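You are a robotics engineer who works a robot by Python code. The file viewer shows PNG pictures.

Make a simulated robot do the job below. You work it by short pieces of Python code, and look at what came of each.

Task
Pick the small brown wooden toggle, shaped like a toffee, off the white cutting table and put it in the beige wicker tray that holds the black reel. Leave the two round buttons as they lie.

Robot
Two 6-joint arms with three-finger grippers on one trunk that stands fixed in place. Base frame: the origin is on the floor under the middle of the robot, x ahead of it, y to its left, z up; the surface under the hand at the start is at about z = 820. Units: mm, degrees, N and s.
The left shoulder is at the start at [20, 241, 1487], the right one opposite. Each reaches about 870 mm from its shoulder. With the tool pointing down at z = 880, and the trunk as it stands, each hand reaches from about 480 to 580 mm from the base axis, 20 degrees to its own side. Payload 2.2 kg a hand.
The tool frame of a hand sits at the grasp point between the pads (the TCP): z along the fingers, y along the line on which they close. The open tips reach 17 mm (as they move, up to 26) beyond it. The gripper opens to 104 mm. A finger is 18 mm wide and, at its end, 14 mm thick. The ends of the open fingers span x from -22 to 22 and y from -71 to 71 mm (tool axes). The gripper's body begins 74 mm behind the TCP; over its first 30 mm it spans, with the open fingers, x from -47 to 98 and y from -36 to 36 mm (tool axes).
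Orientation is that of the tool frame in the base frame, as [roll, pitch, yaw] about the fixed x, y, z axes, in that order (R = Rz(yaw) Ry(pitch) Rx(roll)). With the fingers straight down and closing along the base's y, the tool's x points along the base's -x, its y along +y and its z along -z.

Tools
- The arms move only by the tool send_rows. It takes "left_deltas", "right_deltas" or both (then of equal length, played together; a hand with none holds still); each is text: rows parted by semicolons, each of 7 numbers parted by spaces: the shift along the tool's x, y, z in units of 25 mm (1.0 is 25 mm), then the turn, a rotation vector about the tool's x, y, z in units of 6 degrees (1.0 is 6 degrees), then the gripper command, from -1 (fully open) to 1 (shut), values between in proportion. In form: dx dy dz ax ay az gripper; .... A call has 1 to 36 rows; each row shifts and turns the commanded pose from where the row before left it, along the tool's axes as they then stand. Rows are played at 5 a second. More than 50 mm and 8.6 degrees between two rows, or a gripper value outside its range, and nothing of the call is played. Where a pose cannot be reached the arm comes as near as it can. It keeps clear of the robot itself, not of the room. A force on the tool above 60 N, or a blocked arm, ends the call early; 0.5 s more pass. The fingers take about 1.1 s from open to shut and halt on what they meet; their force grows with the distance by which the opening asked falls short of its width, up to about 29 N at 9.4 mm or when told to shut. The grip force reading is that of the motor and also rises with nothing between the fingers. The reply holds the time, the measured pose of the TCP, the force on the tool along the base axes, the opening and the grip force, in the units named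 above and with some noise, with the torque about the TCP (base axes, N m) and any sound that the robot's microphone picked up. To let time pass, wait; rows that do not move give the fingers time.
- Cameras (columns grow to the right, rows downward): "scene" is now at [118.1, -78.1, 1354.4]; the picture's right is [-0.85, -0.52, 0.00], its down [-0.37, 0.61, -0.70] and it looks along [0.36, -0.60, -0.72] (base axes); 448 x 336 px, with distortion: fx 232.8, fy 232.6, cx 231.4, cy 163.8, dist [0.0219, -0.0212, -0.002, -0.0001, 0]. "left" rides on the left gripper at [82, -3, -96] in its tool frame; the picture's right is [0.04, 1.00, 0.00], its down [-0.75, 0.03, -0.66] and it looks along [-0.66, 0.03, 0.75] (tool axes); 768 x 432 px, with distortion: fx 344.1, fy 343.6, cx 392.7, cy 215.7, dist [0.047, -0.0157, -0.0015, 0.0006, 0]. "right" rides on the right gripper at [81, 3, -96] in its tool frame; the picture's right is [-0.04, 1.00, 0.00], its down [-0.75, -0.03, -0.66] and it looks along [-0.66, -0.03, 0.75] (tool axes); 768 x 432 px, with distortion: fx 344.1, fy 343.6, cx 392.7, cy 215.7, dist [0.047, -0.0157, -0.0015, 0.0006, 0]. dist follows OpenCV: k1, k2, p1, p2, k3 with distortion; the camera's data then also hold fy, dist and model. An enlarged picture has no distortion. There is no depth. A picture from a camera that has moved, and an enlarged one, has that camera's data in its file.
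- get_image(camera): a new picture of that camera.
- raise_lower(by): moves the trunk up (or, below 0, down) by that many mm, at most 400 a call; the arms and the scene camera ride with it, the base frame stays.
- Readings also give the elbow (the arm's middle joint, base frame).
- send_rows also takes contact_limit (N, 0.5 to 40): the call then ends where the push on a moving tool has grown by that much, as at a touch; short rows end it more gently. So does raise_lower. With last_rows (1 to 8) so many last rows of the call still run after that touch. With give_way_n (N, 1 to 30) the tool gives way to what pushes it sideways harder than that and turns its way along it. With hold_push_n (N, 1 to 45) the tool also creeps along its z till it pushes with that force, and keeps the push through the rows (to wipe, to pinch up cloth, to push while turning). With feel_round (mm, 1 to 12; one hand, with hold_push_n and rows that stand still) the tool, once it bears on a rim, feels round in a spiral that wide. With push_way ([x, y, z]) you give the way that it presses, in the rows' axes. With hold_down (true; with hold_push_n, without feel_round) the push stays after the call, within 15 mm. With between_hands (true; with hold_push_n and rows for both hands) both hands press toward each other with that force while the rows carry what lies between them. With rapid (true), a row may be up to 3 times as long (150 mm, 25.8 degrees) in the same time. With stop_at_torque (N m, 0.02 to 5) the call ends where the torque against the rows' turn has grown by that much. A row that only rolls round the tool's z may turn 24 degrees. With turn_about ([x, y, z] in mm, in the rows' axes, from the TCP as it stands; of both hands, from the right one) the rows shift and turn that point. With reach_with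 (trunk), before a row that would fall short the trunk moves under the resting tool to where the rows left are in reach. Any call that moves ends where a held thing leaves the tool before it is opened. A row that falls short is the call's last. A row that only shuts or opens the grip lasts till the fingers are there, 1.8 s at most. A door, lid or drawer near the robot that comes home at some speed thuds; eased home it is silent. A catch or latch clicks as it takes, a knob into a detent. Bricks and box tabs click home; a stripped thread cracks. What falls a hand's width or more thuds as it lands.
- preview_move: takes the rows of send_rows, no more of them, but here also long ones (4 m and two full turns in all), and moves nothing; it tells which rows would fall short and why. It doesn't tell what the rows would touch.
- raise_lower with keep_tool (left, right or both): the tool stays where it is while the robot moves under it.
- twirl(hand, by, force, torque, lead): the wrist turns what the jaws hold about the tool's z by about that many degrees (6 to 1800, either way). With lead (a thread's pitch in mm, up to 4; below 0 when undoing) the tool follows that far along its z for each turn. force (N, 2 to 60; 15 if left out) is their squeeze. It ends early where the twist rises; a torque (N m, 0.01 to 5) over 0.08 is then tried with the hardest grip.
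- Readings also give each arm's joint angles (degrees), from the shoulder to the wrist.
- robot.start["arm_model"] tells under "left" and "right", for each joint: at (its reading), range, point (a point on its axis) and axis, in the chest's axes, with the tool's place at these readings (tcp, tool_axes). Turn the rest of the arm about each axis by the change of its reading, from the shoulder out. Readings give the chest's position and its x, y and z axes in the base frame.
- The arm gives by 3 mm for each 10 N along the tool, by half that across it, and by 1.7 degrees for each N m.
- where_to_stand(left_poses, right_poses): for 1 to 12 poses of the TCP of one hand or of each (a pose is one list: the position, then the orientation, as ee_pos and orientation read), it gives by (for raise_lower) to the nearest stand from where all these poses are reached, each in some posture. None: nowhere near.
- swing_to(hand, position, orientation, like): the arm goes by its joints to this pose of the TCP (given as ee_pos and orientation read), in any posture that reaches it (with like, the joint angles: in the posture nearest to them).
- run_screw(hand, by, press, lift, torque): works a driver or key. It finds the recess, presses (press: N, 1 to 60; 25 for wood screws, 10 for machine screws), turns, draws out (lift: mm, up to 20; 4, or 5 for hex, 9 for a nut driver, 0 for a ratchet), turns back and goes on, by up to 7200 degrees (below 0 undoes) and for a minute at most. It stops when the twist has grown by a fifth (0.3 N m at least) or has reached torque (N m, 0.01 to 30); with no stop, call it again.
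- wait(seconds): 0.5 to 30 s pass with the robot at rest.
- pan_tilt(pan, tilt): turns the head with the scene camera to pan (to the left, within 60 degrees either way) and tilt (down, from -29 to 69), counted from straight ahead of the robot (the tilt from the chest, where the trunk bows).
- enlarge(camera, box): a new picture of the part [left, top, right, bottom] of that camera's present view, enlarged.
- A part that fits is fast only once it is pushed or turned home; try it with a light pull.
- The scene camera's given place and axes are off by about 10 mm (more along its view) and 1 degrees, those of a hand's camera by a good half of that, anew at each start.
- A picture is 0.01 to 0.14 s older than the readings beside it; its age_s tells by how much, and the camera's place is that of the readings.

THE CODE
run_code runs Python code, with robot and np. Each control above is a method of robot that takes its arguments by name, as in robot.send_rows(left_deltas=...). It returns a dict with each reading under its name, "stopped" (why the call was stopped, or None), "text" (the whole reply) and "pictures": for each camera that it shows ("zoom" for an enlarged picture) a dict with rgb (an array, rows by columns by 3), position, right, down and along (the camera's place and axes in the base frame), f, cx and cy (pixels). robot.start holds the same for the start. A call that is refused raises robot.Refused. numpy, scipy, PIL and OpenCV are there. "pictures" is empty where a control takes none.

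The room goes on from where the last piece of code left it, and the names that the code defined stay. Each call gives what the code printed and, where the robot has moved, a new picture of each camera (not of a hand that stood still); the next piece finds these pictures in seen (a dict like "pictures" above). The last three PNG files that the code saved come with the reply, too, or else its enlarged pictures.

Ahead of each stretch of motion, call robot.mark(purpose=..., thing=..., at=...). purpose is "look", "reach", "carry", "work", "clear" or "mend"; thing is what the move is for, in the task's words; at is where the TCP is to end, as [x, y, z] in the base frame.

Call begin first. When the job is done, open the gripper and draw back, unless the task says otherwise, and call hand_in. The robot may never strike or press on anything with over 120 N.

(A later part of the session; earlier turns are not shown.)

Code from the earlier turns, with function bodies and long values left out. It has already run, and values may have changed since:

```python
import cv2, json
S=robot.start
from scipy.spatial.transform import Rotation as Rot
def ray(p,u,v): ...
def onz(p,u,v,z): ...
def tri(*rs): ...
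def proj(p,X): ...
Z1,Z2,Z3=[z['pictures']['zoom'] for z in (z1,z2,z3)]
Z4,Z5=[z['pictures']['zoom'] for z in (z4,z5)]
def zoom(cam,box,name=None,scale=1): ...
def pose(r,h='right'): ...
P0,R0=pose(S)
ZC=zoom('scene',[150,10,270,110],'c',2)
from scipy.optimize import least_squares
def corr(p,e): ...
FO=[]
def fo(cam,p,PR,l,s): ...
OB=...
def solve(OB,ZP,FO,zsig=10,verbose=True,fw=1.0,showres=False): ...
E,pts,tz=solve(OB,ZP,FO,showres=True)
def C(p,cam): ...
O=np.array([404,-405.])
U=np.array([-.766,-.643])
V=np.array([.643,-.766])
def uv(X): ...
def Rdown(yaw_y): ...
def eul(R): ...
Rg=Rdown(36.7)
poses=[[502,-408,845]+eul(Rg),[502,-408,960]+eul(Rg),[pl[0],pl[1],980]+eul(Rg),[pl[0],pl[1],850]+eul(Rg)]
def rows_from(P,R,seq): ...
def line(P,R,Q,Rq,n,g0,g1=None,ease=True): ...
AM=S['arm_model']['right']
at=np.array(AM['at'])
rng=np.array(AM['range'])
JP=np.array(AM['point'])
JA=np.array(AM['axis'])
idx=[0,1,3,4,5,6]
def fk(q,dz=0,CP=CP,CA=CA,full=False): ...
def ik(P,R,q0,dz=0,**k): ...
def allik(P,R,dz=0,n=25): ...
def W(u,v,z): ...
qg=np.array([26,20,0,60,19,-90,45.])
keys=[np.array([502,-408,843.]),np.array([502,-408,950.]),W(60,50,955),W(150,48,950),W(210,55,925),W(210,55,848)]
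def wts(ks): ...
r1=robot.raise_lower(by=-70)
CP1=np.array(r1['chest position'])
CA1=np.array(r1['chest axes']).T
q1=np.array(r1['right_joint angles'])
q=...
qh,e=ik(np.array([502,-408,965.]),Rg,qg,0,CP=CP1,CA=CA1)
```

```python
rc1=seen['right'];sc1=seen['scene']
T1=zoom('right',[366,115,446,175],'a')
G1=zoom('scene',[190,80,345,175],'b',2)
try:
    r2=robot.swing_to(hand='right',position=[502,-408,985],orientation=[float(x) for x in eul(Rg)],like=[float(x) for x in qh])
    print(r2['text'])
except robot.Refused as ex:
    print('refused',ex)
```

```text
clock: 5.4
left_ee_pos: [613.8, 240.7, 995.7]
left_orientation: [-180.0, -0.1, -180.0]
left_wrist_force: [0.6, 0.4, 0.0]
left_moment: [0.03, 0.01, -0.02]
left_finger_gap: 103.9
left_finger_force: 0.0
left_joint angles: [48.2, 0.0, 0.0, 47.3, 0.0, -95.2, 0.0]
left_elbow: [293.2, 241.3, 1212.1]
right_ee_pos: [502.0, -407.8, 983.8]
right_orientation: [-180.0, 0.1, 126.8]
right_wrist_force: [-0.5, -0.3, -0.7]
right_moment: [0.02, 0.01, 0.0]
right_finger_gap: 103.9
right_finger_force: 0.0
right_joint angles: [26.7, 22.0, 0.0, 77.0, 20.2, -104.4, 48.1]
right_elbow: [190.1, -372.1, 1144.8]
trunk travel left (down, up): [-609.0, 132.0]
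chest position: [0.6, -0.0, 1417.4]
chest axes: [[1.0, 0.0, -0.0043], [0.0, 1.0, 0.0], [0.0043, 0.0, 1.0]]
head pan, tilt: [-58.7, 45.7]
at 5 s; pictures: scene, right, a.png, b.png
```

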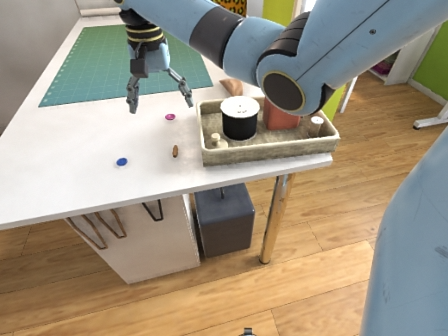

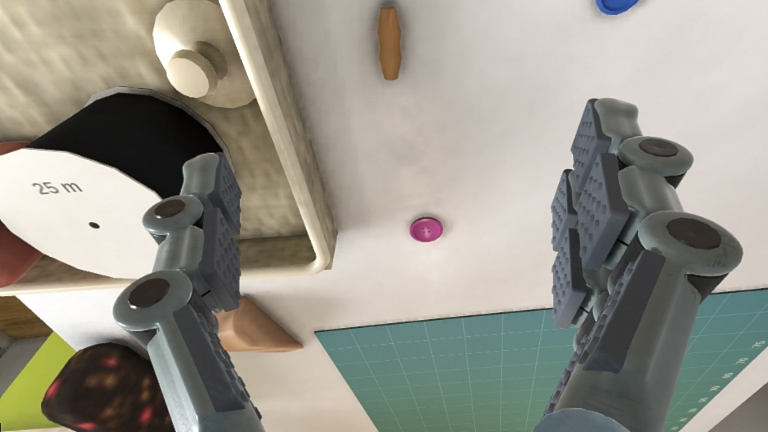

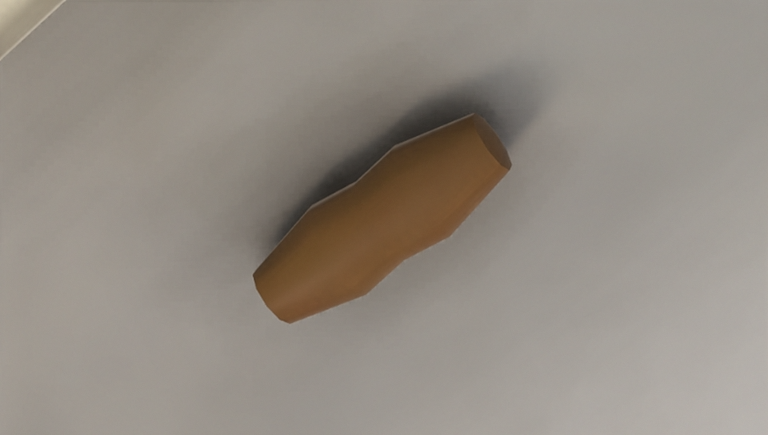

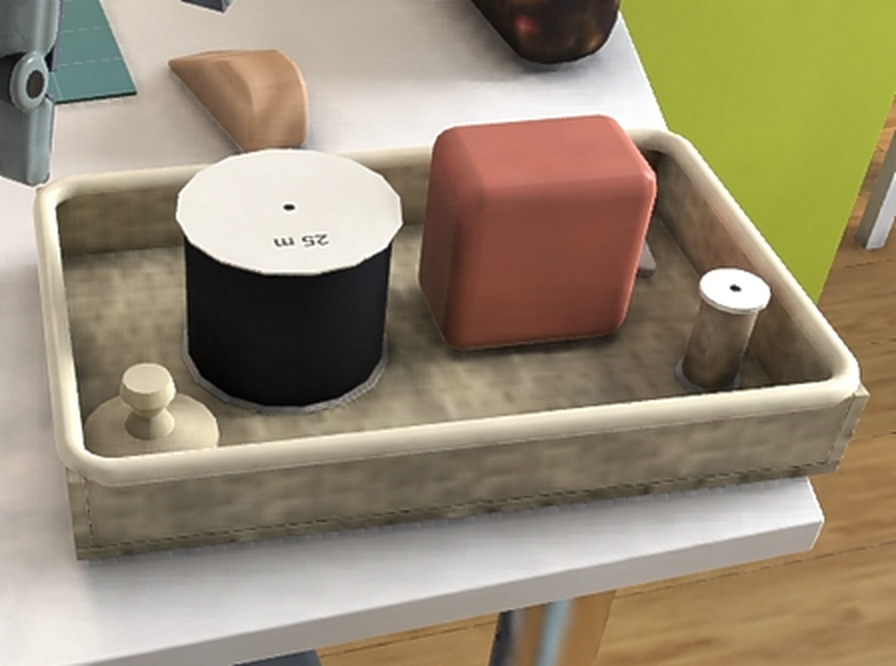

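```python
rc2=seen['right'];sc2=seen['scene']
T2=zoom('right',[310,0,470,90],'a')
K2=zoom('right',[60,30,470,260],'b')
H2=zoom('scene',[105,60,215,175],'c',2)
print(proj(C(T2,'right'),pts['tog']),proj(C(T2,'right'),pts['togN']))
```

```text
[394.7 211.7] [388.6  36.9]
at 5 s; pictures: a.png, b.png, c.png
```

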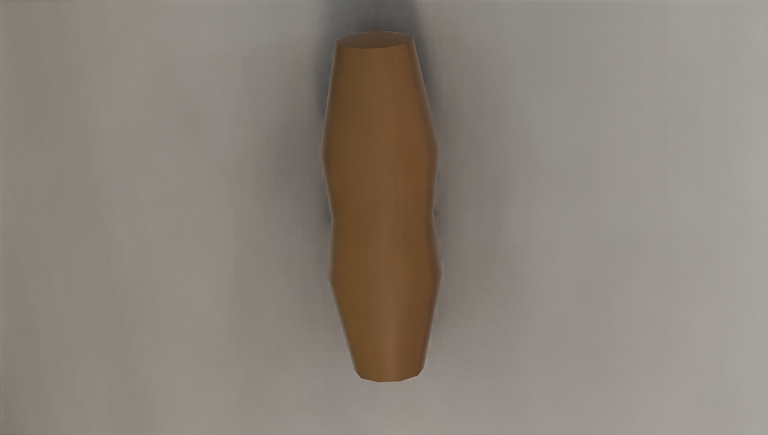

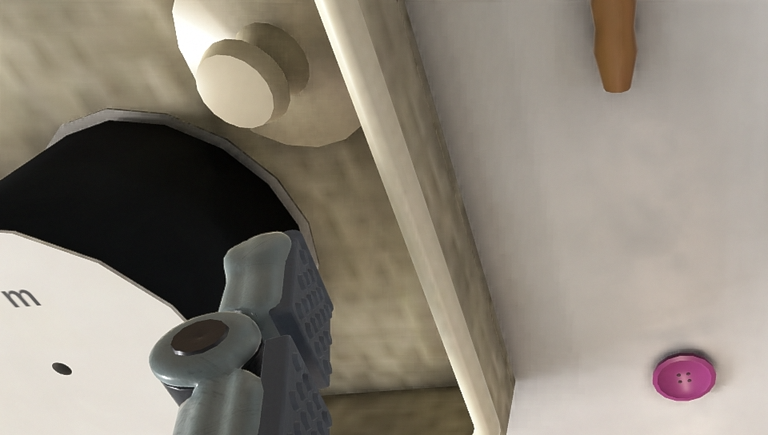

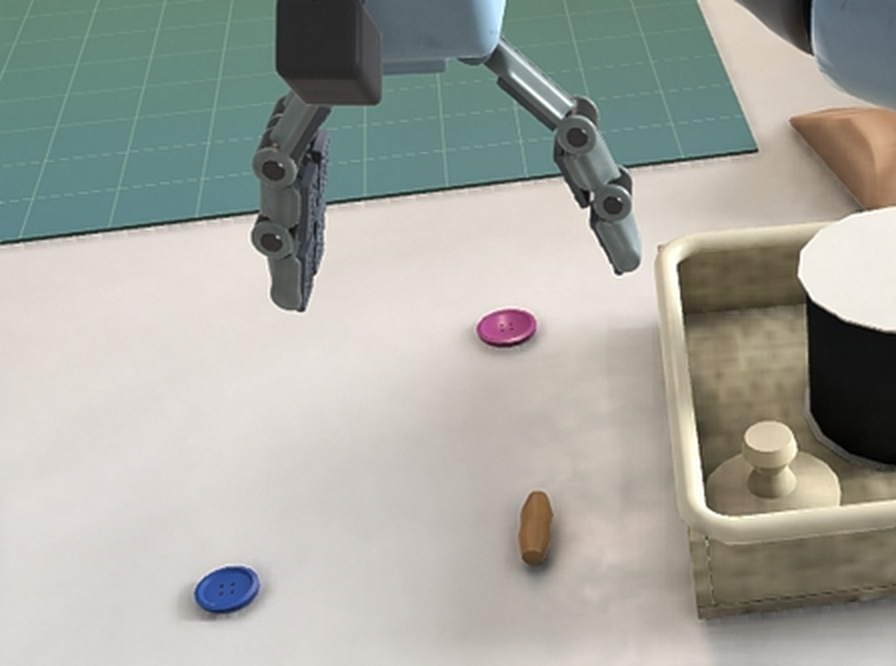

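```python
P2,R2=pose(r2)
OB['tog']=[('right',Z2,379,229,6),('scene',Z3,218,168,6),('right',T1,380,221,6),('right',T2,382,217,5),('scene',H2,535.5/2,526.5/2,2)]
OB['togN']=[('right',Z2,477,155,6),('scene',Z3,214,212,6),('right',T1,492,141,6),('right',T2,374,40,5),('scene',H2,533.5/2,558/2,2)]
OB['togF']=[('right',Z2,283,302,8),('right',T1,272,298,8),('right',T2,390,372,8)]
OB['pink']+= [('right',rc1,317,229,1),('right',K2,684,377.5,2),('scene',H2,506.5/2,327/2,2)]
OB['blue']+= [('right',rc1,486,207,1),('scene',H2,227/2,588/2,2)]
OB['reel']+= [('right',rc1,164,85,1),('right',K2,61.5,368,2),('scene',G1,289/2,207/2,1.5)]
OB['knob']+= [('right',K2,234,91,3),('scene',H2,768/2,436/2,2)]
OB['mat1']+= [('right',rc1,443,367,1.5)]
OB['mat3']=[('right',rc1,135,231.5,1.5),('right',rc2,313.5,331.5,1.5),('scene',H2,758/2,150/2,2),('scene',ZC,478/2,610/2,2)]
ZP={'pink':(3,1.5),'blue':(3,1.5),'mat1':(2,1.5),'mat3':(2,1.5),'tog':(7,1),'togN':(7,1),'togF':(7,1)}
E,pts,tz=solve(OB,ZP,FO)
ax=pts['togF']-pts['togN'];print('len',np.linalg.norm(ax),'heading',np.degrees(np.arctan2(ax[1],ax[0])))
t2=C(T2,'right');zc=pts['tog'][2]
print('width',np.linalg.norm(onz(t2,322,155,zc)-onz(t2,437,152,zc)),'centre from here',onz(t2,382,217,zc))
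print('in tool',R2.T@(pts['tog']-P2))
```

```text
cost 57.4170597637837 112
{'scene': array([-2.5,  3.5, 11.1, -0.9,  0.4,  0.3]), 'right': array([-2.1,  3.1, 15.2, -0.5, -0.1,  0.6]), 'left': array([-6. , -1.7, -2.8,  0.1, -0.5, -0. ])}
[ 58.4  16.7  -6.2  -0.5 816.1  51.5  12.6] [0.8 1.4 1.5 0.2 2.6 0.8 0.3]
tog [ 499.2 -407.6  823.4] [0.8 0.8 2.6]
togN [ 486.6 -390.6  823.3] [0.8 0.8 2.6]
pink [ 625.9 -531.6  818.7] [1.5 1.4 2.8]
blue [ 598.1 -305.   819.1] [1.6 1.3 2.8]
reel [ 392.1 -581.3  908.6] [0.9 0.8 1.9]
knob [ 407.4 -476.3  870.3] [0.9 0.8 2.2]
mat1 [1055.9 -340.7  817.5] [4.2 2.6 3. ]
togF [ 512.  -424.6  823.1] [1.  1.  2.7]
mat3 [ 616.6 -775.3  817.8] [2.3 3.3 2.9]
len 42.456817650427055 heading -53.238478572860295
width 15.555567545259853 centre from here [ 499.3 -408.   823.4]
in tool [  2.1  -2.1 160.4]
at 5 s; pictures: none, as the robot has not moved
```

```python
def gv(mm): return 1-2*mm/104
robot.mark(purpose='reach',thing='small brown wooden toggle',at=[499.3,-407.8,843])
Pc=np.array([502,-408,985.]);B=np.array([499.3,-407.8,872.])
seq=line(Pc,Rg,B,Rg,7,-1,gv(36))
seq=[(p,R,min(gv(36),-1+(gv(36)+1)*(i+1)/5)) for i,(p,R,g) in enumerate(seq)]
rows=rows_from(Pc,Rg,seq)
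pv=robot.preview_move(right_deltas=rows)['text'];print(pv)
if 'fall short' not in pv or 'no row' in pv.lower():
    r3=robot.send_rows(right_deltas=rows);print(r3['text'])
    T3=zoom('right',[260,70,540,230],'a')
    H3=zoom('scene',[135,105,215,170],'b',2)
```

```text
every row is in reach
clock: 7.1
left_ee_pos: [613.9, 240.8, 995.6]
left_orientation: [-180.0, -0.2, -180.0]
left_wrist_force: [0.0, 1.7, 0.1]
left_moment: [0.0, 0.02, 0.0]
left_finger_gap: 103.9
left_finger_force: 0.1
left_joint angles: [48.2, 0.0, 0.0, 47.3, 0.0, -95.2, 0.0]
left_elbow: [293.2, 241.3, 1212.1]
right_ee_pos: [499.8, -406.1, 872.3]
right_orientation: [-179.8, 0.2, 126.7]
right_wrist_force: [-0.6, 0.5, -0.4]
right_moment: [0.0, 0.02, -0.02]
right_finger_gap: 35.6
right_finger_force: 0.1
right_joint angles: [26.2, 17.9, 0.0, 58.5, 15.9, -85.8, 43.9]
right_elbow: [191.3, -349.6, 1135.6]
right joints allow a turn about the tool's z of: [120.0, -210.0]
trunk travel left (down, up): [-609.0, 132.0]
chest position: [0.6, 0.1, 1417.4]
chest axes: [[1.0, 0.0, -0.0043], [0.0, 1.0, 0.0], [0.0043, 0.0, 1.0]]
head pan, tilt: [-58.7, 45.7]
at 7 s; pictures: scene, right, a.png, b.png
```

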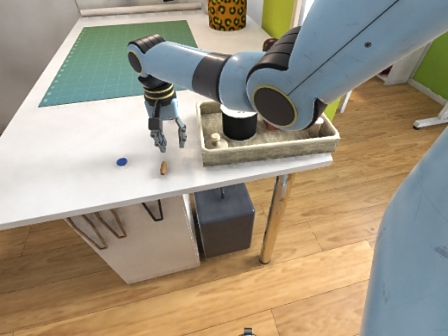

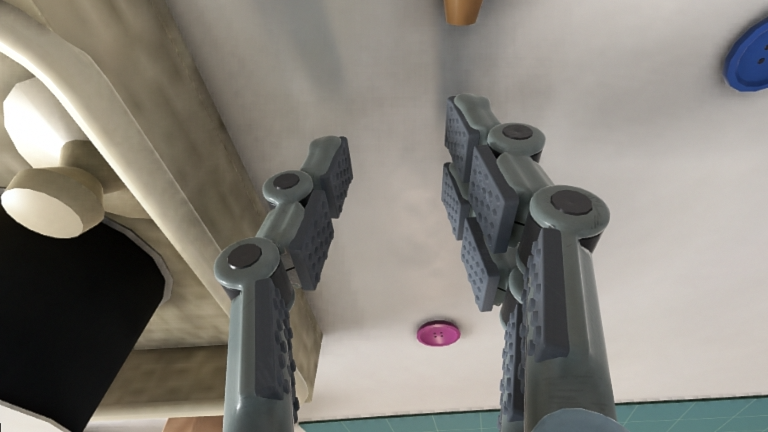

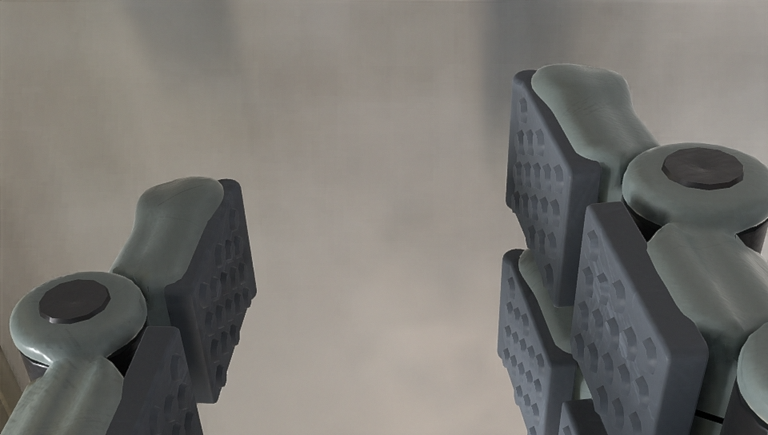

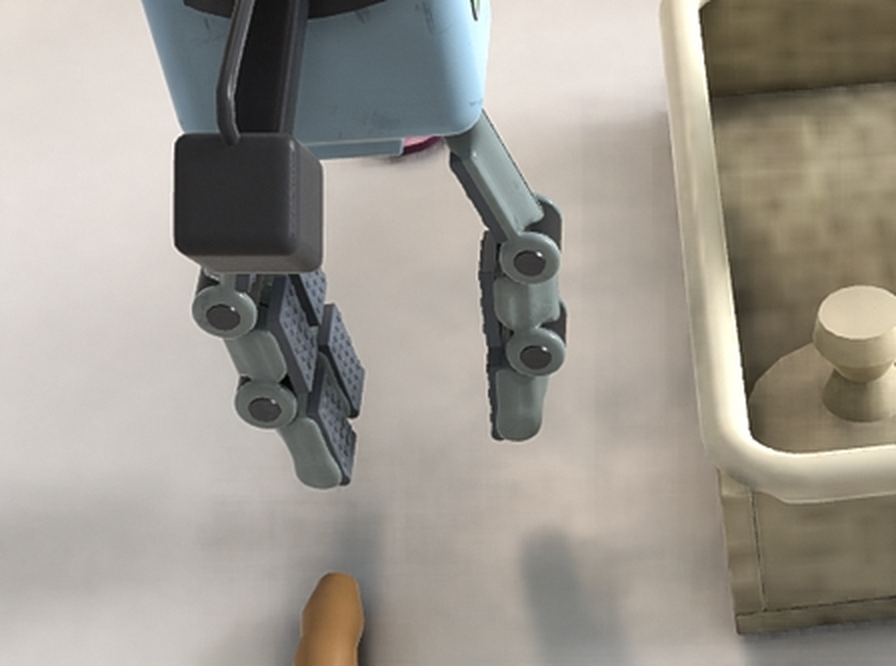

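```python
rc3=seen['right'];sc3=seen['scene']
T4=zoom('right',[400,0,520,68],'a')
H4=zoom('scene',[138,148,190,188],'b',2)
H5=zoom('scene',[100,110,230,210],'c',2)
g=robot.get_image(camera='right');print(g['text'][:200])
rc4=g['pictures']['right']
print(np.abs(rc4['rgb'][:40,430:500].astype(int)-rc3['rgb'][:40,430:500]).mean())
if r3['pictures']: print(np.abs(r3['pictures']['right']['rgb'][:40,430:500].astype(int)-rc3['rgb'][:40,430:500]).mean())
print(onz(C(sc3,'scene'),163.5,168,823.4),onz(C(rc3,'right'),461,20,823.4))
print('pink',proj(C(rc3,'right'),pts['pink']),'blue',proj(C(rc3,'right'),pts['blue']))
```

```text
taken
6.240952380952381
[ 484.4 -343.3  823.4] [ 496.  -361.9  823.4]
pink [440.2 330.9] blue [776.8  42.3]
at 7 s; pictures: a.png, b.png, c.png
```

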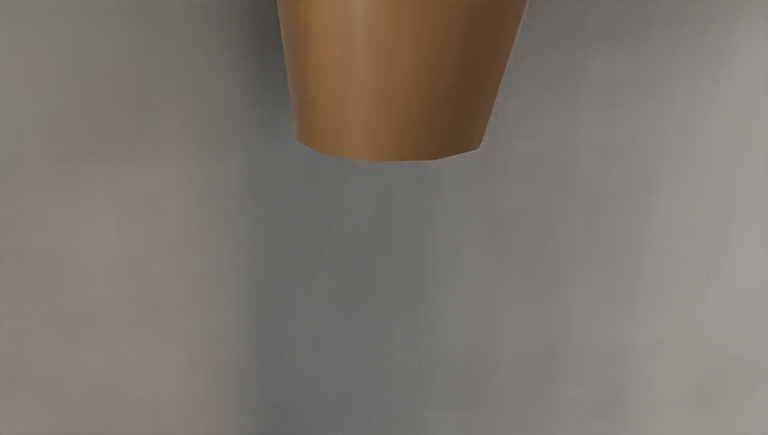

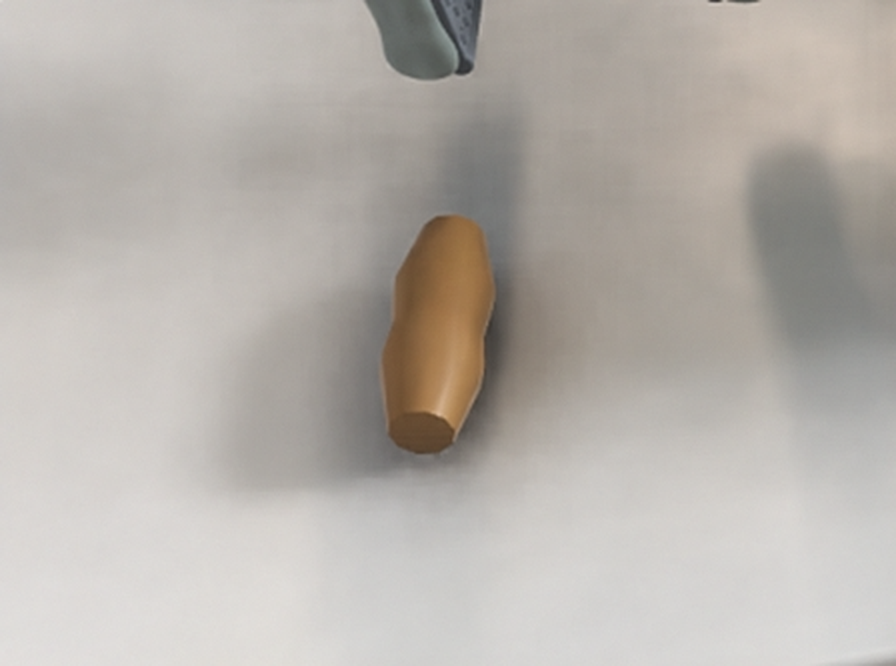

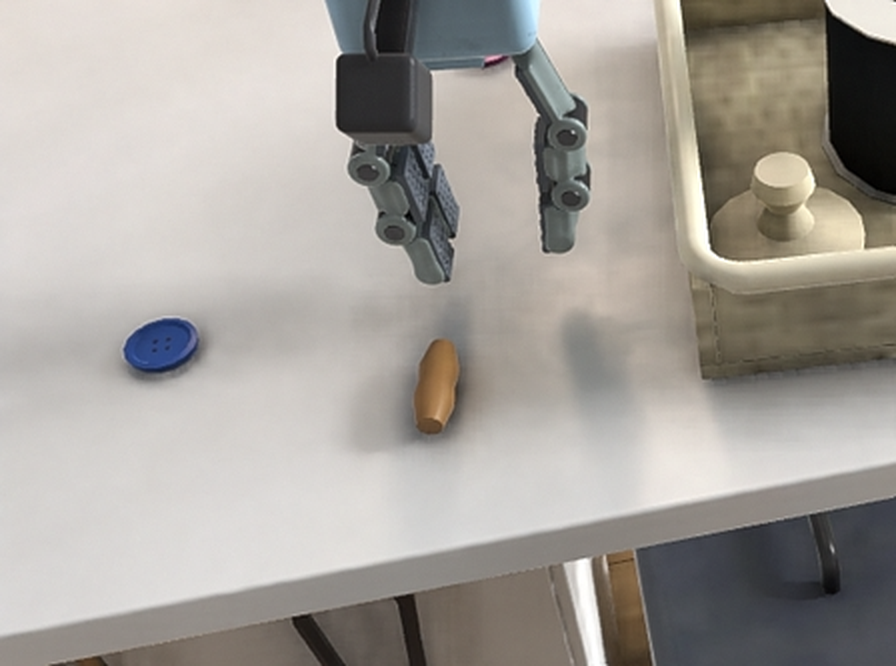

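```python
P3,R3=pose(r3)
OB['pink']+=[('right',rc3,438,333.5,1.5)]
OB['blue']+=[('scene',H5,161.5/2,345/2,2)]
OB['knob']+=[('right',rc3,43,213,3)]
E,pts,tz=solve(OB,ZP,FO)
zc=tz+7.3
h4=C(H4,'scene');h2=C(H2,'scene')
print('scene old',onz(h2,535.5/2,526.5/2,zc),onz(h2,533.5/2,558/2,zc))
n=onz(h4,421.5/2,432/2,zc);m=onz(h4,439/2,328/2,zc);f=onz(h4,454/2,233/2,zc)
print(n,m,f,np.linalg.norm(f-n),np.degrees(np.arctan2(*(f-n)[1::-1])))
t4=C(T4,'right');a=onz(t4,297,139,zc);b=onz(t4,481,147,zc);print('far end',a,b,(a+b)/2,np.linalg.norm(a-b))
c=(onz(t4,277,0,zc)+onz(t4,529,5,zc))/2;print(c,np.degrees(np.arctan2(*((a+b)/2-c)[1::-1])))
t3=C(T3,'right')
def onx(p,u,v,x,P,R):
    o,d=ray(p,u,v);o=R.T@(o-P);d=R.T@d;return o+d*(x-o[0])/d[0]
for x,u,v in [(8.5,240,182),(-8.5,256,295),(21.1,514,74),(4.1,507,207),(-4.1,503,253),(-21.1,498,354),(8.5,187,288),(21.1,571,165)]:
    print(onx(t3,u,v,x,P3,R3))
```

```text
cost 60.794935862456555 118
{'scene': array([-2.5,  3.5, 12.8, -0.9,  0.4,  0.4]), 'right': array([-2.1,  2.9, 15.4, -0.6, -0.1,  0.6]), 'left': array([-5.7, -1.8, -2.6,  0.1, -0.7, -0.1])}
[ 58.3  16.7  -6.1  -0.5 817.5  51.4  12.6] [0.8 1.4 1.5 0.2 2.3 0.7 0.3]
tog [ 499.1 -407.7  824.7] [0.8 0.8 2.3]
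togN [ 486.5 -390.8  824.6] [0.7 0.7 2.3]
pink [ 624.7 -531.3  820.7] [1.3 1.3 2.4]
blue [ 597.8 -305.6  820.5] [1.6 1.1 2.5]
reel [ 392.5 -581.1  909. ] [0.8 0.7 1.9]
knob [ 407.8 -476.4  870.9] [0.8 0.8 1.9]
mat1 [1055.1 -341.2  818.9] [4.1 2.5 2.8]
togF [ 511.8 -424.6  824.5] [1.  1.  2.4]
mat3 [ 616.2 -774.4  819.2] [2.3 3.2 2.6]
scene old [ 499.4 -408.4  824.8] [ 486.2 -391.3  824.8]
[ 472.2 -326.5  824.8] [ 484.6 -344.2  824.8] [ 496.7 -361.1  824.8] 42.34435853468977 -54.68701266046371
far end [ 491.9 -365.1  824.8] [ 500.3 -360.   824.8] [ 496.1 -362.5  824.8] 9.870886225611251
[ 492.4 -357.2  824.8] -54.972180741263266
[  8.5 -17.7  24.8]
[ -8.5 -17.7  23.4]
[21.1 17.1 24.9]
[ 4.1 16.9 22.9]
[-4.1 16.9 24.6]
[-21.1  16.9  23.5]
[  8.5 -21.5   1.3]
[21.1 20.   1.9]
at 7 s; pictures: none, as the robot has not moved
```

```python
robot.mark(purpose='reach',thing='small brown wooden toggle',at=[484.1,-344.6,843.5])
Rg2=Rdown(35.3);B2=np.array([484.1,-344.6,864.])
seq=line(B,Rg,B2,Rg2,5,gv(36))
seq=[(np.array([p[0],p[1],z]),R,g) for (p,R,g),z in zip(seq,[872,871.5,870.5,868,864])]
rows=rows_from(B,Rg,seq)
pv=robot.preview_move(right_deltas=rows)['text'];print(pv)
if 'every row' in pv:
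    r4=robot.send_rows(right_deltas=rows);print(r4['text'])
    T5=zoom('right',[260,50,540,210],'a')
    H6=zoom('scene',[125,125,205,190],'b',2)
```

```text
every row is in reach
clock: 8.5
left_ee_pos: [613.8, 240.8, 995.8]
left_orientation: [-180.0, -0.2, -180.0]
left_wrist_force: [0.5, 0.6, 1.2]
left_moment: [0.04, -0.03, 0.0]
left_finger_gap: 103.9
left_finger_force: 0.1
left_joint angles: [48.2, 0.0, 0.0, 47.3, 0.0, -95.2, 0.0]
left_elbow: [293.2, 241.3, 1212.1]
right_ee_pos: [484.9, -346.0, 863.2]
right_orientation: [-179.8, 0.3, 125.2]
right_wrist_force: [0.0, 0.6, -0.5]
right_moment: [-0.02, -0.02, -0.02]
right_finger_gap: 35.6
right_finger_force: 0.3
right_joint angles: [21.3, 11.9, 0.0, 66.9, 10.8, -88.4, 50.0]
right_elbow: [169.0, -313.4, 1111.8]
right joints allow a turn about the tool's z of: [120.0, -220.0]
trunk travel left (down, up): [-609.0, 132.0]
chest position: [0.5, 0.1, 1417.4]
chest axes: [[1.0, 0.0, -0.0042], [0.0, 1.0, 0.0], [0.0042, 0.0, 1.0]]
head pan, tilt: [-58.7, 45.7]
at 9 s; pictures: scene, right, a.png, b.png
```

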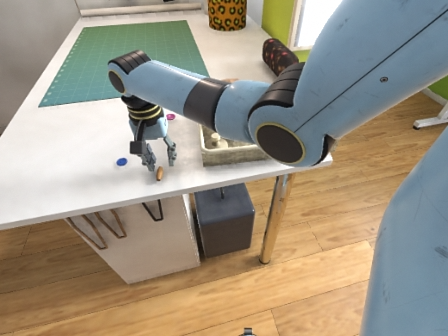

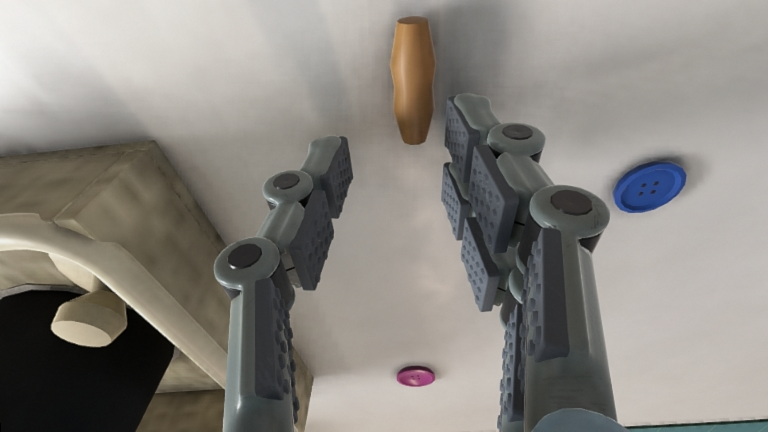

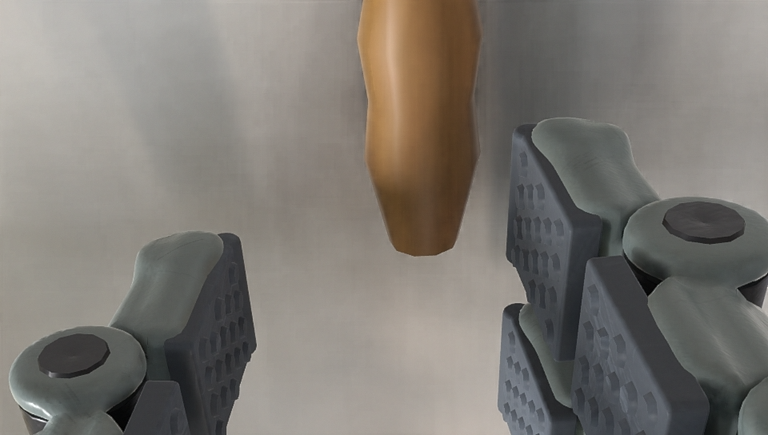

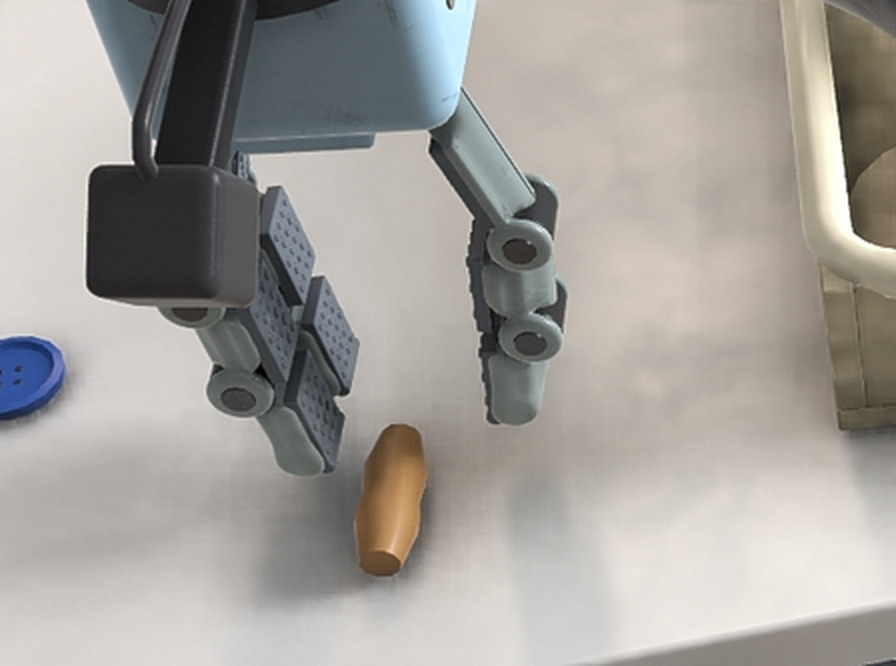

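```python
rc5=seen['right']
def togmask(p):
    hsv=cv2.cvtColor(p['rgb'],cv2.COLOR_RGB2HSV)
    m=((hsv[...,0]>8)&(hsv[...,0]<22)&(hsv[...,1]>95)).astype(np.uint8)
    m[:,:330]=0;m[:,500:]=0;m[300:]=0
    n,l,st,c=cv2.connectedComponentsWithStats(m)
    i=1+np.argmax(st[1:,4]);return st[i],c[i]
print(togmask(rc5))
r5=robot.wait(seconds=0.5)
rc6=robot.get_image(camera='right')['pictures']['right']
print(togmask(rc6),r5['clock'],r5['right_ee_pos'],r5['right_orientation'],r5['right_wrist_force'])
T6=zoom('right',[270,0,550,160],'a')
H7=zoom('scene',[134,153,186,193],'b',2)
```

```text
(array([ 391,   19,   44,  126, 4275], dtype=int32), array([413. ,  79.3]))
(array([ 390,   20,   43,  126, 4260], dtype=int32), array([411.4,  80.5])) 9.0 [485.2, -346.3, 863.5] [-179.8, 0.2, 125.2] [-0.4, 1.0, -0.2]
at 9 s; pictures: scene, a.png, b.png
```

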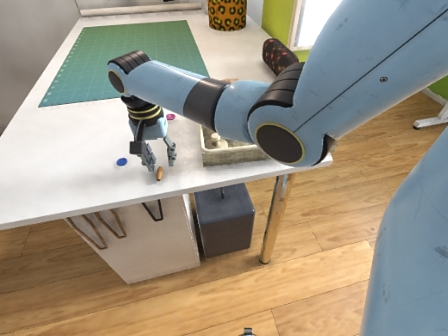

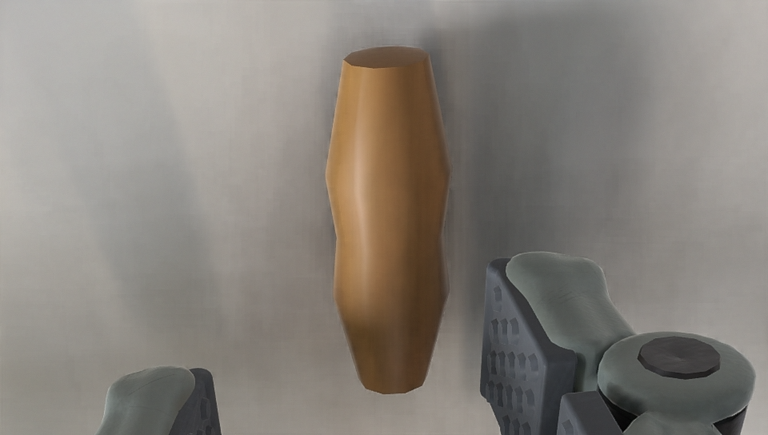

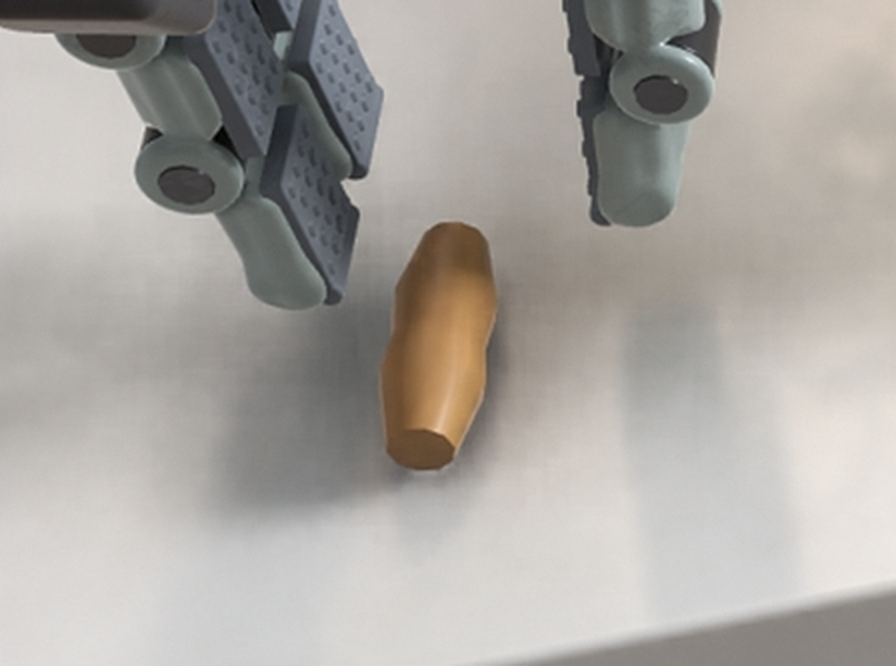

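```python
P5,R5=pose(r5)
OB['t2']=[('right',T6,389.5,237,4),('scene',H7,439/2,340/2,4)]
OB['t2N']=[('right',T6,386.5,57.5,4),('scene',H7,420.5/2,449.5/2,4)]
OB['t2F']=[('right',T6,392.5,381,6),('scene',H7,456/2,241/2,5)]
OB['pink']+=[('right',rc5,416,376,1.5)]
OB['blue']+=[('right',rc5,649,187,2)]
for n in ('t2','t2N','t2F'):ZP[n]=(7,.5)
for n in ('tog','togN','togF'):ZP[n]=(7,.5)
E,pts,tz=solve(OB,ZP,FO)
t6=C(T6,'right')
for z in (822,824,826,828):
    w6=np.linalg.norm(onz(t6,326.5,177,z)-onz(t6,450,176,z));w2=np.linalg.norm(onz(C(T2,'right'),322,155,z)-onz(C(T2,'right'),437,152,z))
    l6=np.linalg.norm(onz(t6,386.5,57.5,z)-onz(t6,392.5,381,z));l2=np.linalg.norm(onz(C(T2,'right'),374,40,z)-onz(C(T2,'right'),390,372,z))
    print(z,round(w6,2),round(w2,2),round(l6,2),round(l2,2),onz(t6,389.5,237,z))
ax=pts['t2F']-pts['t2N'];print(np.degrees(np.arctan2(ax[1],ax[0])),R5.T@(pts['t2']-P5))
```

```text
cost 64.8324085155391 128
{'scene': array([-1.3,  2.7, 14.5, -0.9,  0.3,  0.3]), 'right': array([-2. ,  2.9, 15.1, -0.7, -0.1,  0.6]), 'left': array([-5.6, -1.9, -2.9,  0.1, -0.7, -0.1])}
[ 58.4  16.7  -6.1  -0.5 818.1  51.5  12.6] [0.7 1.4 1.5 0.2 2.1 0.7 0.3]
tog [ 499.  -407.7  825.2] [0.7 0.8 2.1]
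togN [ 486.4 -390.8  825.2] [0.7 0.7 2.1]
pink [ 625.3 -531.4  820.5] [1.1 1.3 2.2]
blue [ 597.2 -305.9  821.5] [1.4 0.9 2.3]
reel [ 392.5 -581.1  909.4] [0.7 0.7 1.8]
knob [ 407.8 -476.5  871.3] [0.7 0.8 1.9]
mat1 [1054.8 -341.1  819.6] [4.  2.4 2.6]
togF [ 511.7 -424.6  825.1] [0.9 1.  2.1]
mat3 [ 616.2 -774.   819.8] [2.3 3.  2.5]
t2 [ 479.1 -325.   825.1] [0.8 0.9 2.1]
t2N [ 466.7 -307.7  825.1] [0.7 0.8 2.1]
t2F [ 491.6 -342.2  825.1] [1.1 1.1 2.1]
822 16.05 15.64 43.8 42.93 [ 479.8 -326.   822. ]
824 15.8 15.51 43.12 42.58 [ 479.3 -325.4  824. ]
826 15.55 15.39 42.43 42.24 [ 478.8 -324.8  826. ]
828 15.3 15.26 41.75 41.89 [ 478.3 -324.2  828. ]
-54.18031097684247 [21.   7.4 38.3]
at 9 s; pictures: none, as the robot has not moved
```

```python
G=np.array([479.0,-324.9,844.3]);Rg3=Rdown(35.7)
robot.mark(purpose='reach',thing='small brown wooden toggle',at=G.tolist())
d=G-P5
seq=[(P5+[d[0]*a,d[1]*a,d[2]*b],Rg3,gv(36)) for a,b in [(.35,.08),(.72,.25),(.95,.5),(1,.75),(1,.9),(1,1)]]
rows=rows_from(P5,Rg2,seq)
r6=robot.send_rows(right_deltas=rows,contact_limit=5)
def brief(r): print(r['stopped'],r['clock'],r['right_ee_pos'],r['right_orientation'],r['right_wrist_force'],r['right_finger_gap'],r['right_finger_force'],[l for l in r['text'].split('\n') if 'sound' in l or 'heard' in l])
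brief(r6)
rc7=robot.get_image(camera='right')['pictures']['right']
st,c=togmask(rc7);P6,R6=pose(r6)
X=onz(C(rc7,'right'),c[0],c[1],825.5);off=R6.T@(X-P6);print(st,c,X,off)
if r6['stopped'] is None and abs(off[0])<6 and abs(off[1])<4:
    r7=robot.send_rows(right_deltas='0 0 0 0 0 0 1');brief(r7)
T7=zoom('right',[260,80,540,240],'a')
H8=zoom('scene',[130,148,190,193],'b',2)
```

```text
None 10.9 [478.3, -323.1, 847.0] [-179.8, 0.2, 125.9] [-0.5, -1.3, 3.3] 35.6 0.0 []
[ 374  111   41  109 3542] [394.3 163.3] [ 477.9 -323.9  825.5] [-0.3 -0.7 21.5]
None 11.7 [478.3, -323.4, 846.7] [-179.9, 0.1, 125.9] [-0.2, 1.0, 2.8] 13.2 28.3 []
at 12 s; pictures: scene, right, a.png, b.png
```

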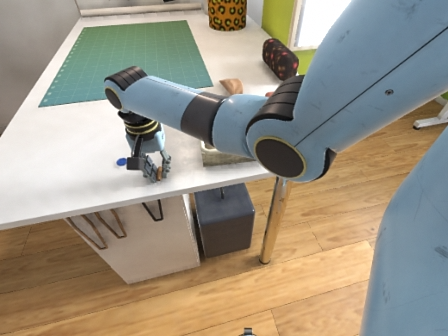

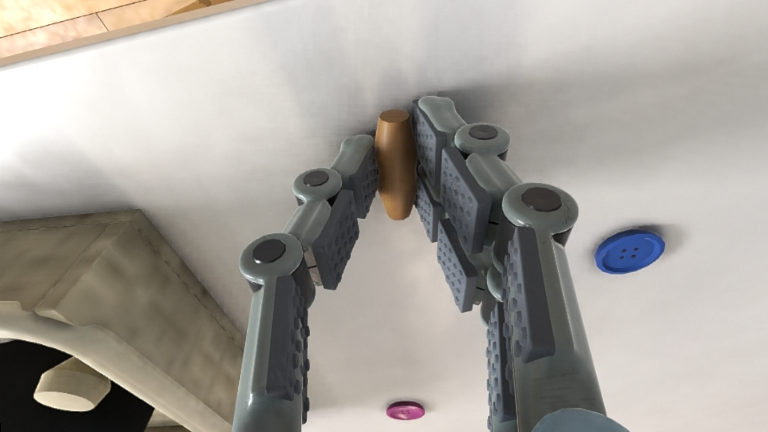

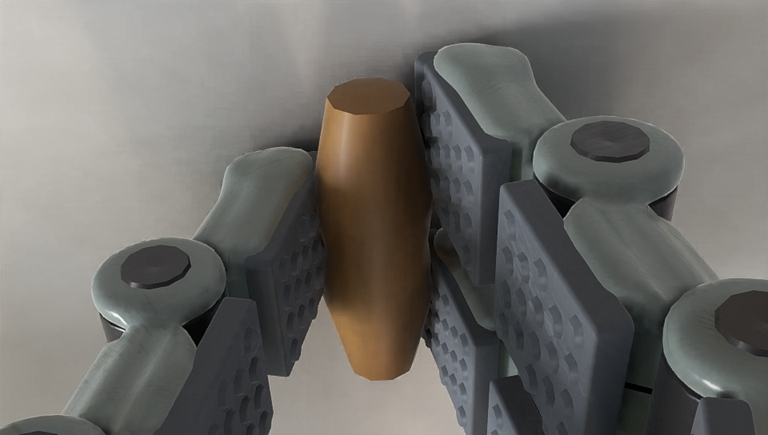

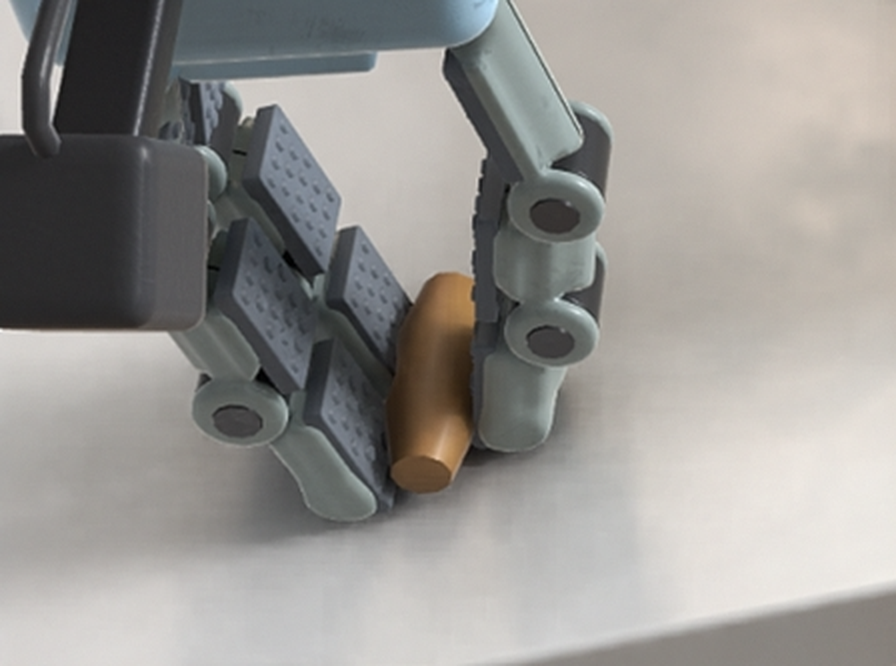

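```python
tz=820.5
g1=C(G1,'scene');s4=C(Z4,'scene')
a=onz(g1,76/2,559/2,tz);b=onz(g1,836/2,470/2,tz);print(a,b,onz(s4,93/2,563/2,tz),onz(s4,820/2,472/2,tz),onz(C(seen['right'],'right'),139,209,tz))
O=a[:2];U=(b-a)[:2]/np.linalg.norm(b-a);V=np.array([-U[1],U[0]]);print(U*100,V*100,np.degrees(np.arctan2(-U[1],-U[0])))
for fl in (tz+4,tz+10):
    print(fl,{n:uv(onz(g1,u/2,v/2,fl)) for n,(u,v) in dict(boxL=(450,351),boxR=(620,336),spool=(708,374),reelF=(285,414),reelR=(386,358)).items()})
print('reel',uv(pts['reel']),np.linalg.norm(onz(g1,402/2,215/2,910)-onz(g1,176/2,215/2,910))/2,'knob',uv(pts['knob']))
for h in (50,55,60,65): print('rim',h,uv(onz(g1,500/2,410/2,tz+h)),uv(onz(g1,500/2,426/2,tz+h)))
for h in (90,100,110): print('boxtop',h,uv(onz(g1,470/2,186/2,tz+h)),uv(onz(g1,645/2,170/2,tz+h)))
P7,R7=pose(r7);print('from',uv(P7))
from scipy.interpolate import PchipInterpolator
def path(P,R,wps,Rq,n,g):
    K=np.array([P]+list(wps),float);s=np.r_[0,np.cumsum(np.linalg.norm(np.diff(K,axis=0),axis=1))]
    f=PchipInterpolator(s/s[-1],K);rv=Rot.from_matrix(R.T@Rq).as_rotvec();out=[]
    for i in range(1,n+1):
        t=i/n;e=t*t*(3-2*t)*.65+.35*t
        out.append((f(e),R@Rot.from_rotvec(rv*min(1,e*1.3)).as_matrix(),g))
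    return out
Rp=Rdown(np.degrees(np.arctan2(-U[1],-U[0])))
u0,v0=uv(G)
wps=[W(u0+1,v0,875),W(u0+22,v0+4,918),W(-25,25,945),W(60,38,954),W(140,45,954),W(200,54,945),W(222,59,920),W(224,60,890),W(224,60,872)]
seqc=path(G,Rg3,wps,Rp,20,1)
for p,R,g in seqc: print(uv(p),round(p[2]))
rowsc=rows_from(G,Rg3,seqc)
print(robot.preview_move(right_deltas=rowsc)['text'])
```

```text
[ 401.3 -404.   820.5] [ 118.8 -641.3  820.5] [ 400.  -403.8  820.5] [ 118.3 -640.5  820.5] [ 402.  -404.5  820.5]
[-76.6 -64.3] [ 64.3 -76.6] 40.03180988675615
824.5 {'boxL': array([206.4, 114.2]), 'boxR': array([299.5, 112.1]), 'spool': array([333.4,  74.5]), 'reelF': array([111.3,  78.6]), 'reelR': array([171.7, 113.9])}
830.5 {'boxL': array([203.8, 107. ]), 'boxR': array([295.6, 104.9]), 'spool': array([329. ,  67.9]), 'reelF': array([109.9,  71.9]), 'reelR': array([169.5, 106.7])}
reel [120.6 129.9] 54.227104662147845 knob [41.6 59.7]
rim 50 [197.   14.3] [193.9   3.8]
rim 55 [194.7   8.8] [191.6  -1.5]
rim 60 [192.3   3.4] [189.2  -6.8]
rim 65 [190.   -2.1] [186.9 -12.2]
boxtop 90 [212.1 134.7] [302.5 134.9]
boxtop 100 [206.5 119.2] [294.3 119.5]
boxtop 110 [200.8 103.8] [286.2 104.1]
from [-110.8  -12.2]
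[-110.2  -10.6] 855
[-109.7  -10.6] 869
[-107.   -10.3] 887
[-96.9  -8.6] 907
[-82.9  -4.5] 923
[-62.2   6.5] 934
[-36.4  20.3] 943
[-9.7 29.3] 948
[20.1 34. ] 952
[51.2 37. ] 954
[81.8 40.1] 954
[112.   42.4] 954
[141.1  45.1] 954
[170.1  49. ] 952
[195.1  53.1] 947
[214.5  57.1] 934
[222.6  59.3] 915
[223.9  59.9] 897
[224.  60.] 882
[224.  60.] 872
every row is in reach
at 12 s; pictures: scene
```

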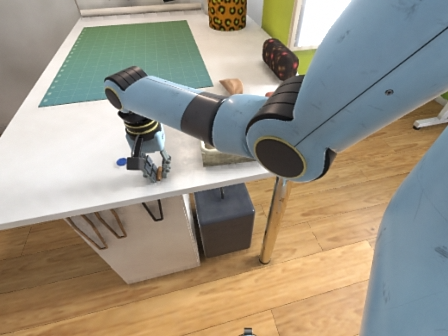

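```python
PLc=W(226,53,852)
robot.mark(purpose='carry',thing='small brown wooden toggle',at=PLc.tolist())
wps=[W(u0+1,v0,875),W(u0+22,v0+4,918),W(-25,18,945),W(60,34,954),W(140,44,954),W(200,50,946),W(223,52.5,922),W(226,53,895)]
seqc=path(G,Rg3,wps,Rp,18,1)
rowsc=rows_from(G,Rg3,seqc)
pv=robot.preview_move(right_deltas=rowsc)['text'];print(pv)
if 'every row' in pv:
    r8=robot.send_rows(right_deltas=rowsc);brief(r8);print(wps[-1],r8['right_joint angles'])
    H9=zoom('scene',[190,70,345,180],'b',2)
```

```text
every row is in reach
None 15.8 [261.2, -589.6, 896.6] [179.9, 0.0, 130.0] [-0.2, -0.8, -0.2] 13.2 28.6 []
[ 262.3 -590.   895. ] [-24.1, 62.5, 0.0, 86.7, 63.9, -64.1, 46.7]
at 16 s; pictures: scene, right, b.png
```

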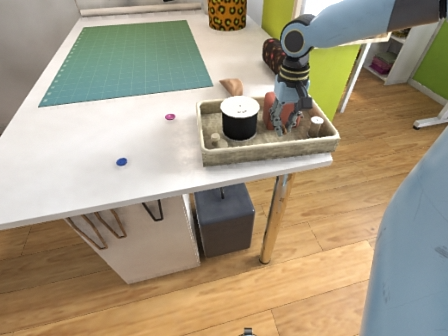

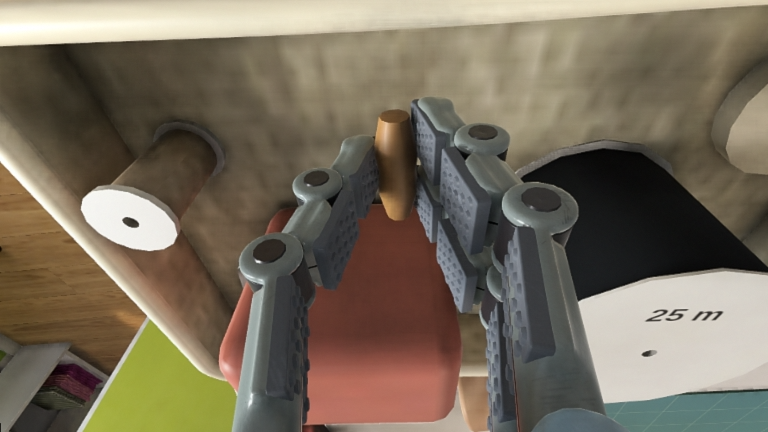

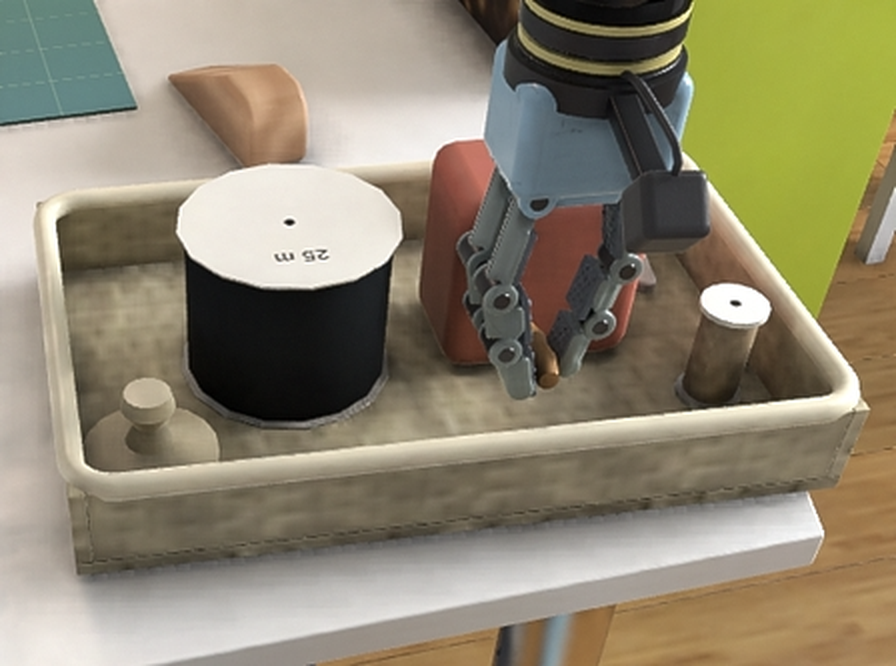

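```python
r8c=C(seen['right'],'right')
print('spool base',tri(ray(r8c,188,151),ray(g1,708/2,374/2)),'box front',uv(onz(r8c,375,204,826)),'wall foot',uv(onz(r8c,390,31,826)))
Pc=wps[-1]
seq=[(W(226,53,z),Rp,1) for z in (885,875,866,860,856,853,850.5,848.5,846.5)]
r9=robot.send_rows(right_deltas=rows_from(Pc,Rp,seq),contact_limit=3);brief(r9)
H10=zoom('scene',[235,90,335,165],'b',2)
```

```text
spool base (array([ 192.9, -669.6,  829.5]), [0.5, 0.5]) box front [240.4 111.9] wall foot [226.6  20.3]
stopped in row 8 (right hand): the force on the tool changed by as much as was asked; the commanded pose now lies on the row's line, as far along as the tool got 18.4 [262.2, -587.7, 853.1] [179.9, 0.0, 130.0] [-0.5, 0.4, 1.4] 13.2 29.1 []
at 18 s; pictures: scene, right, b.png
```

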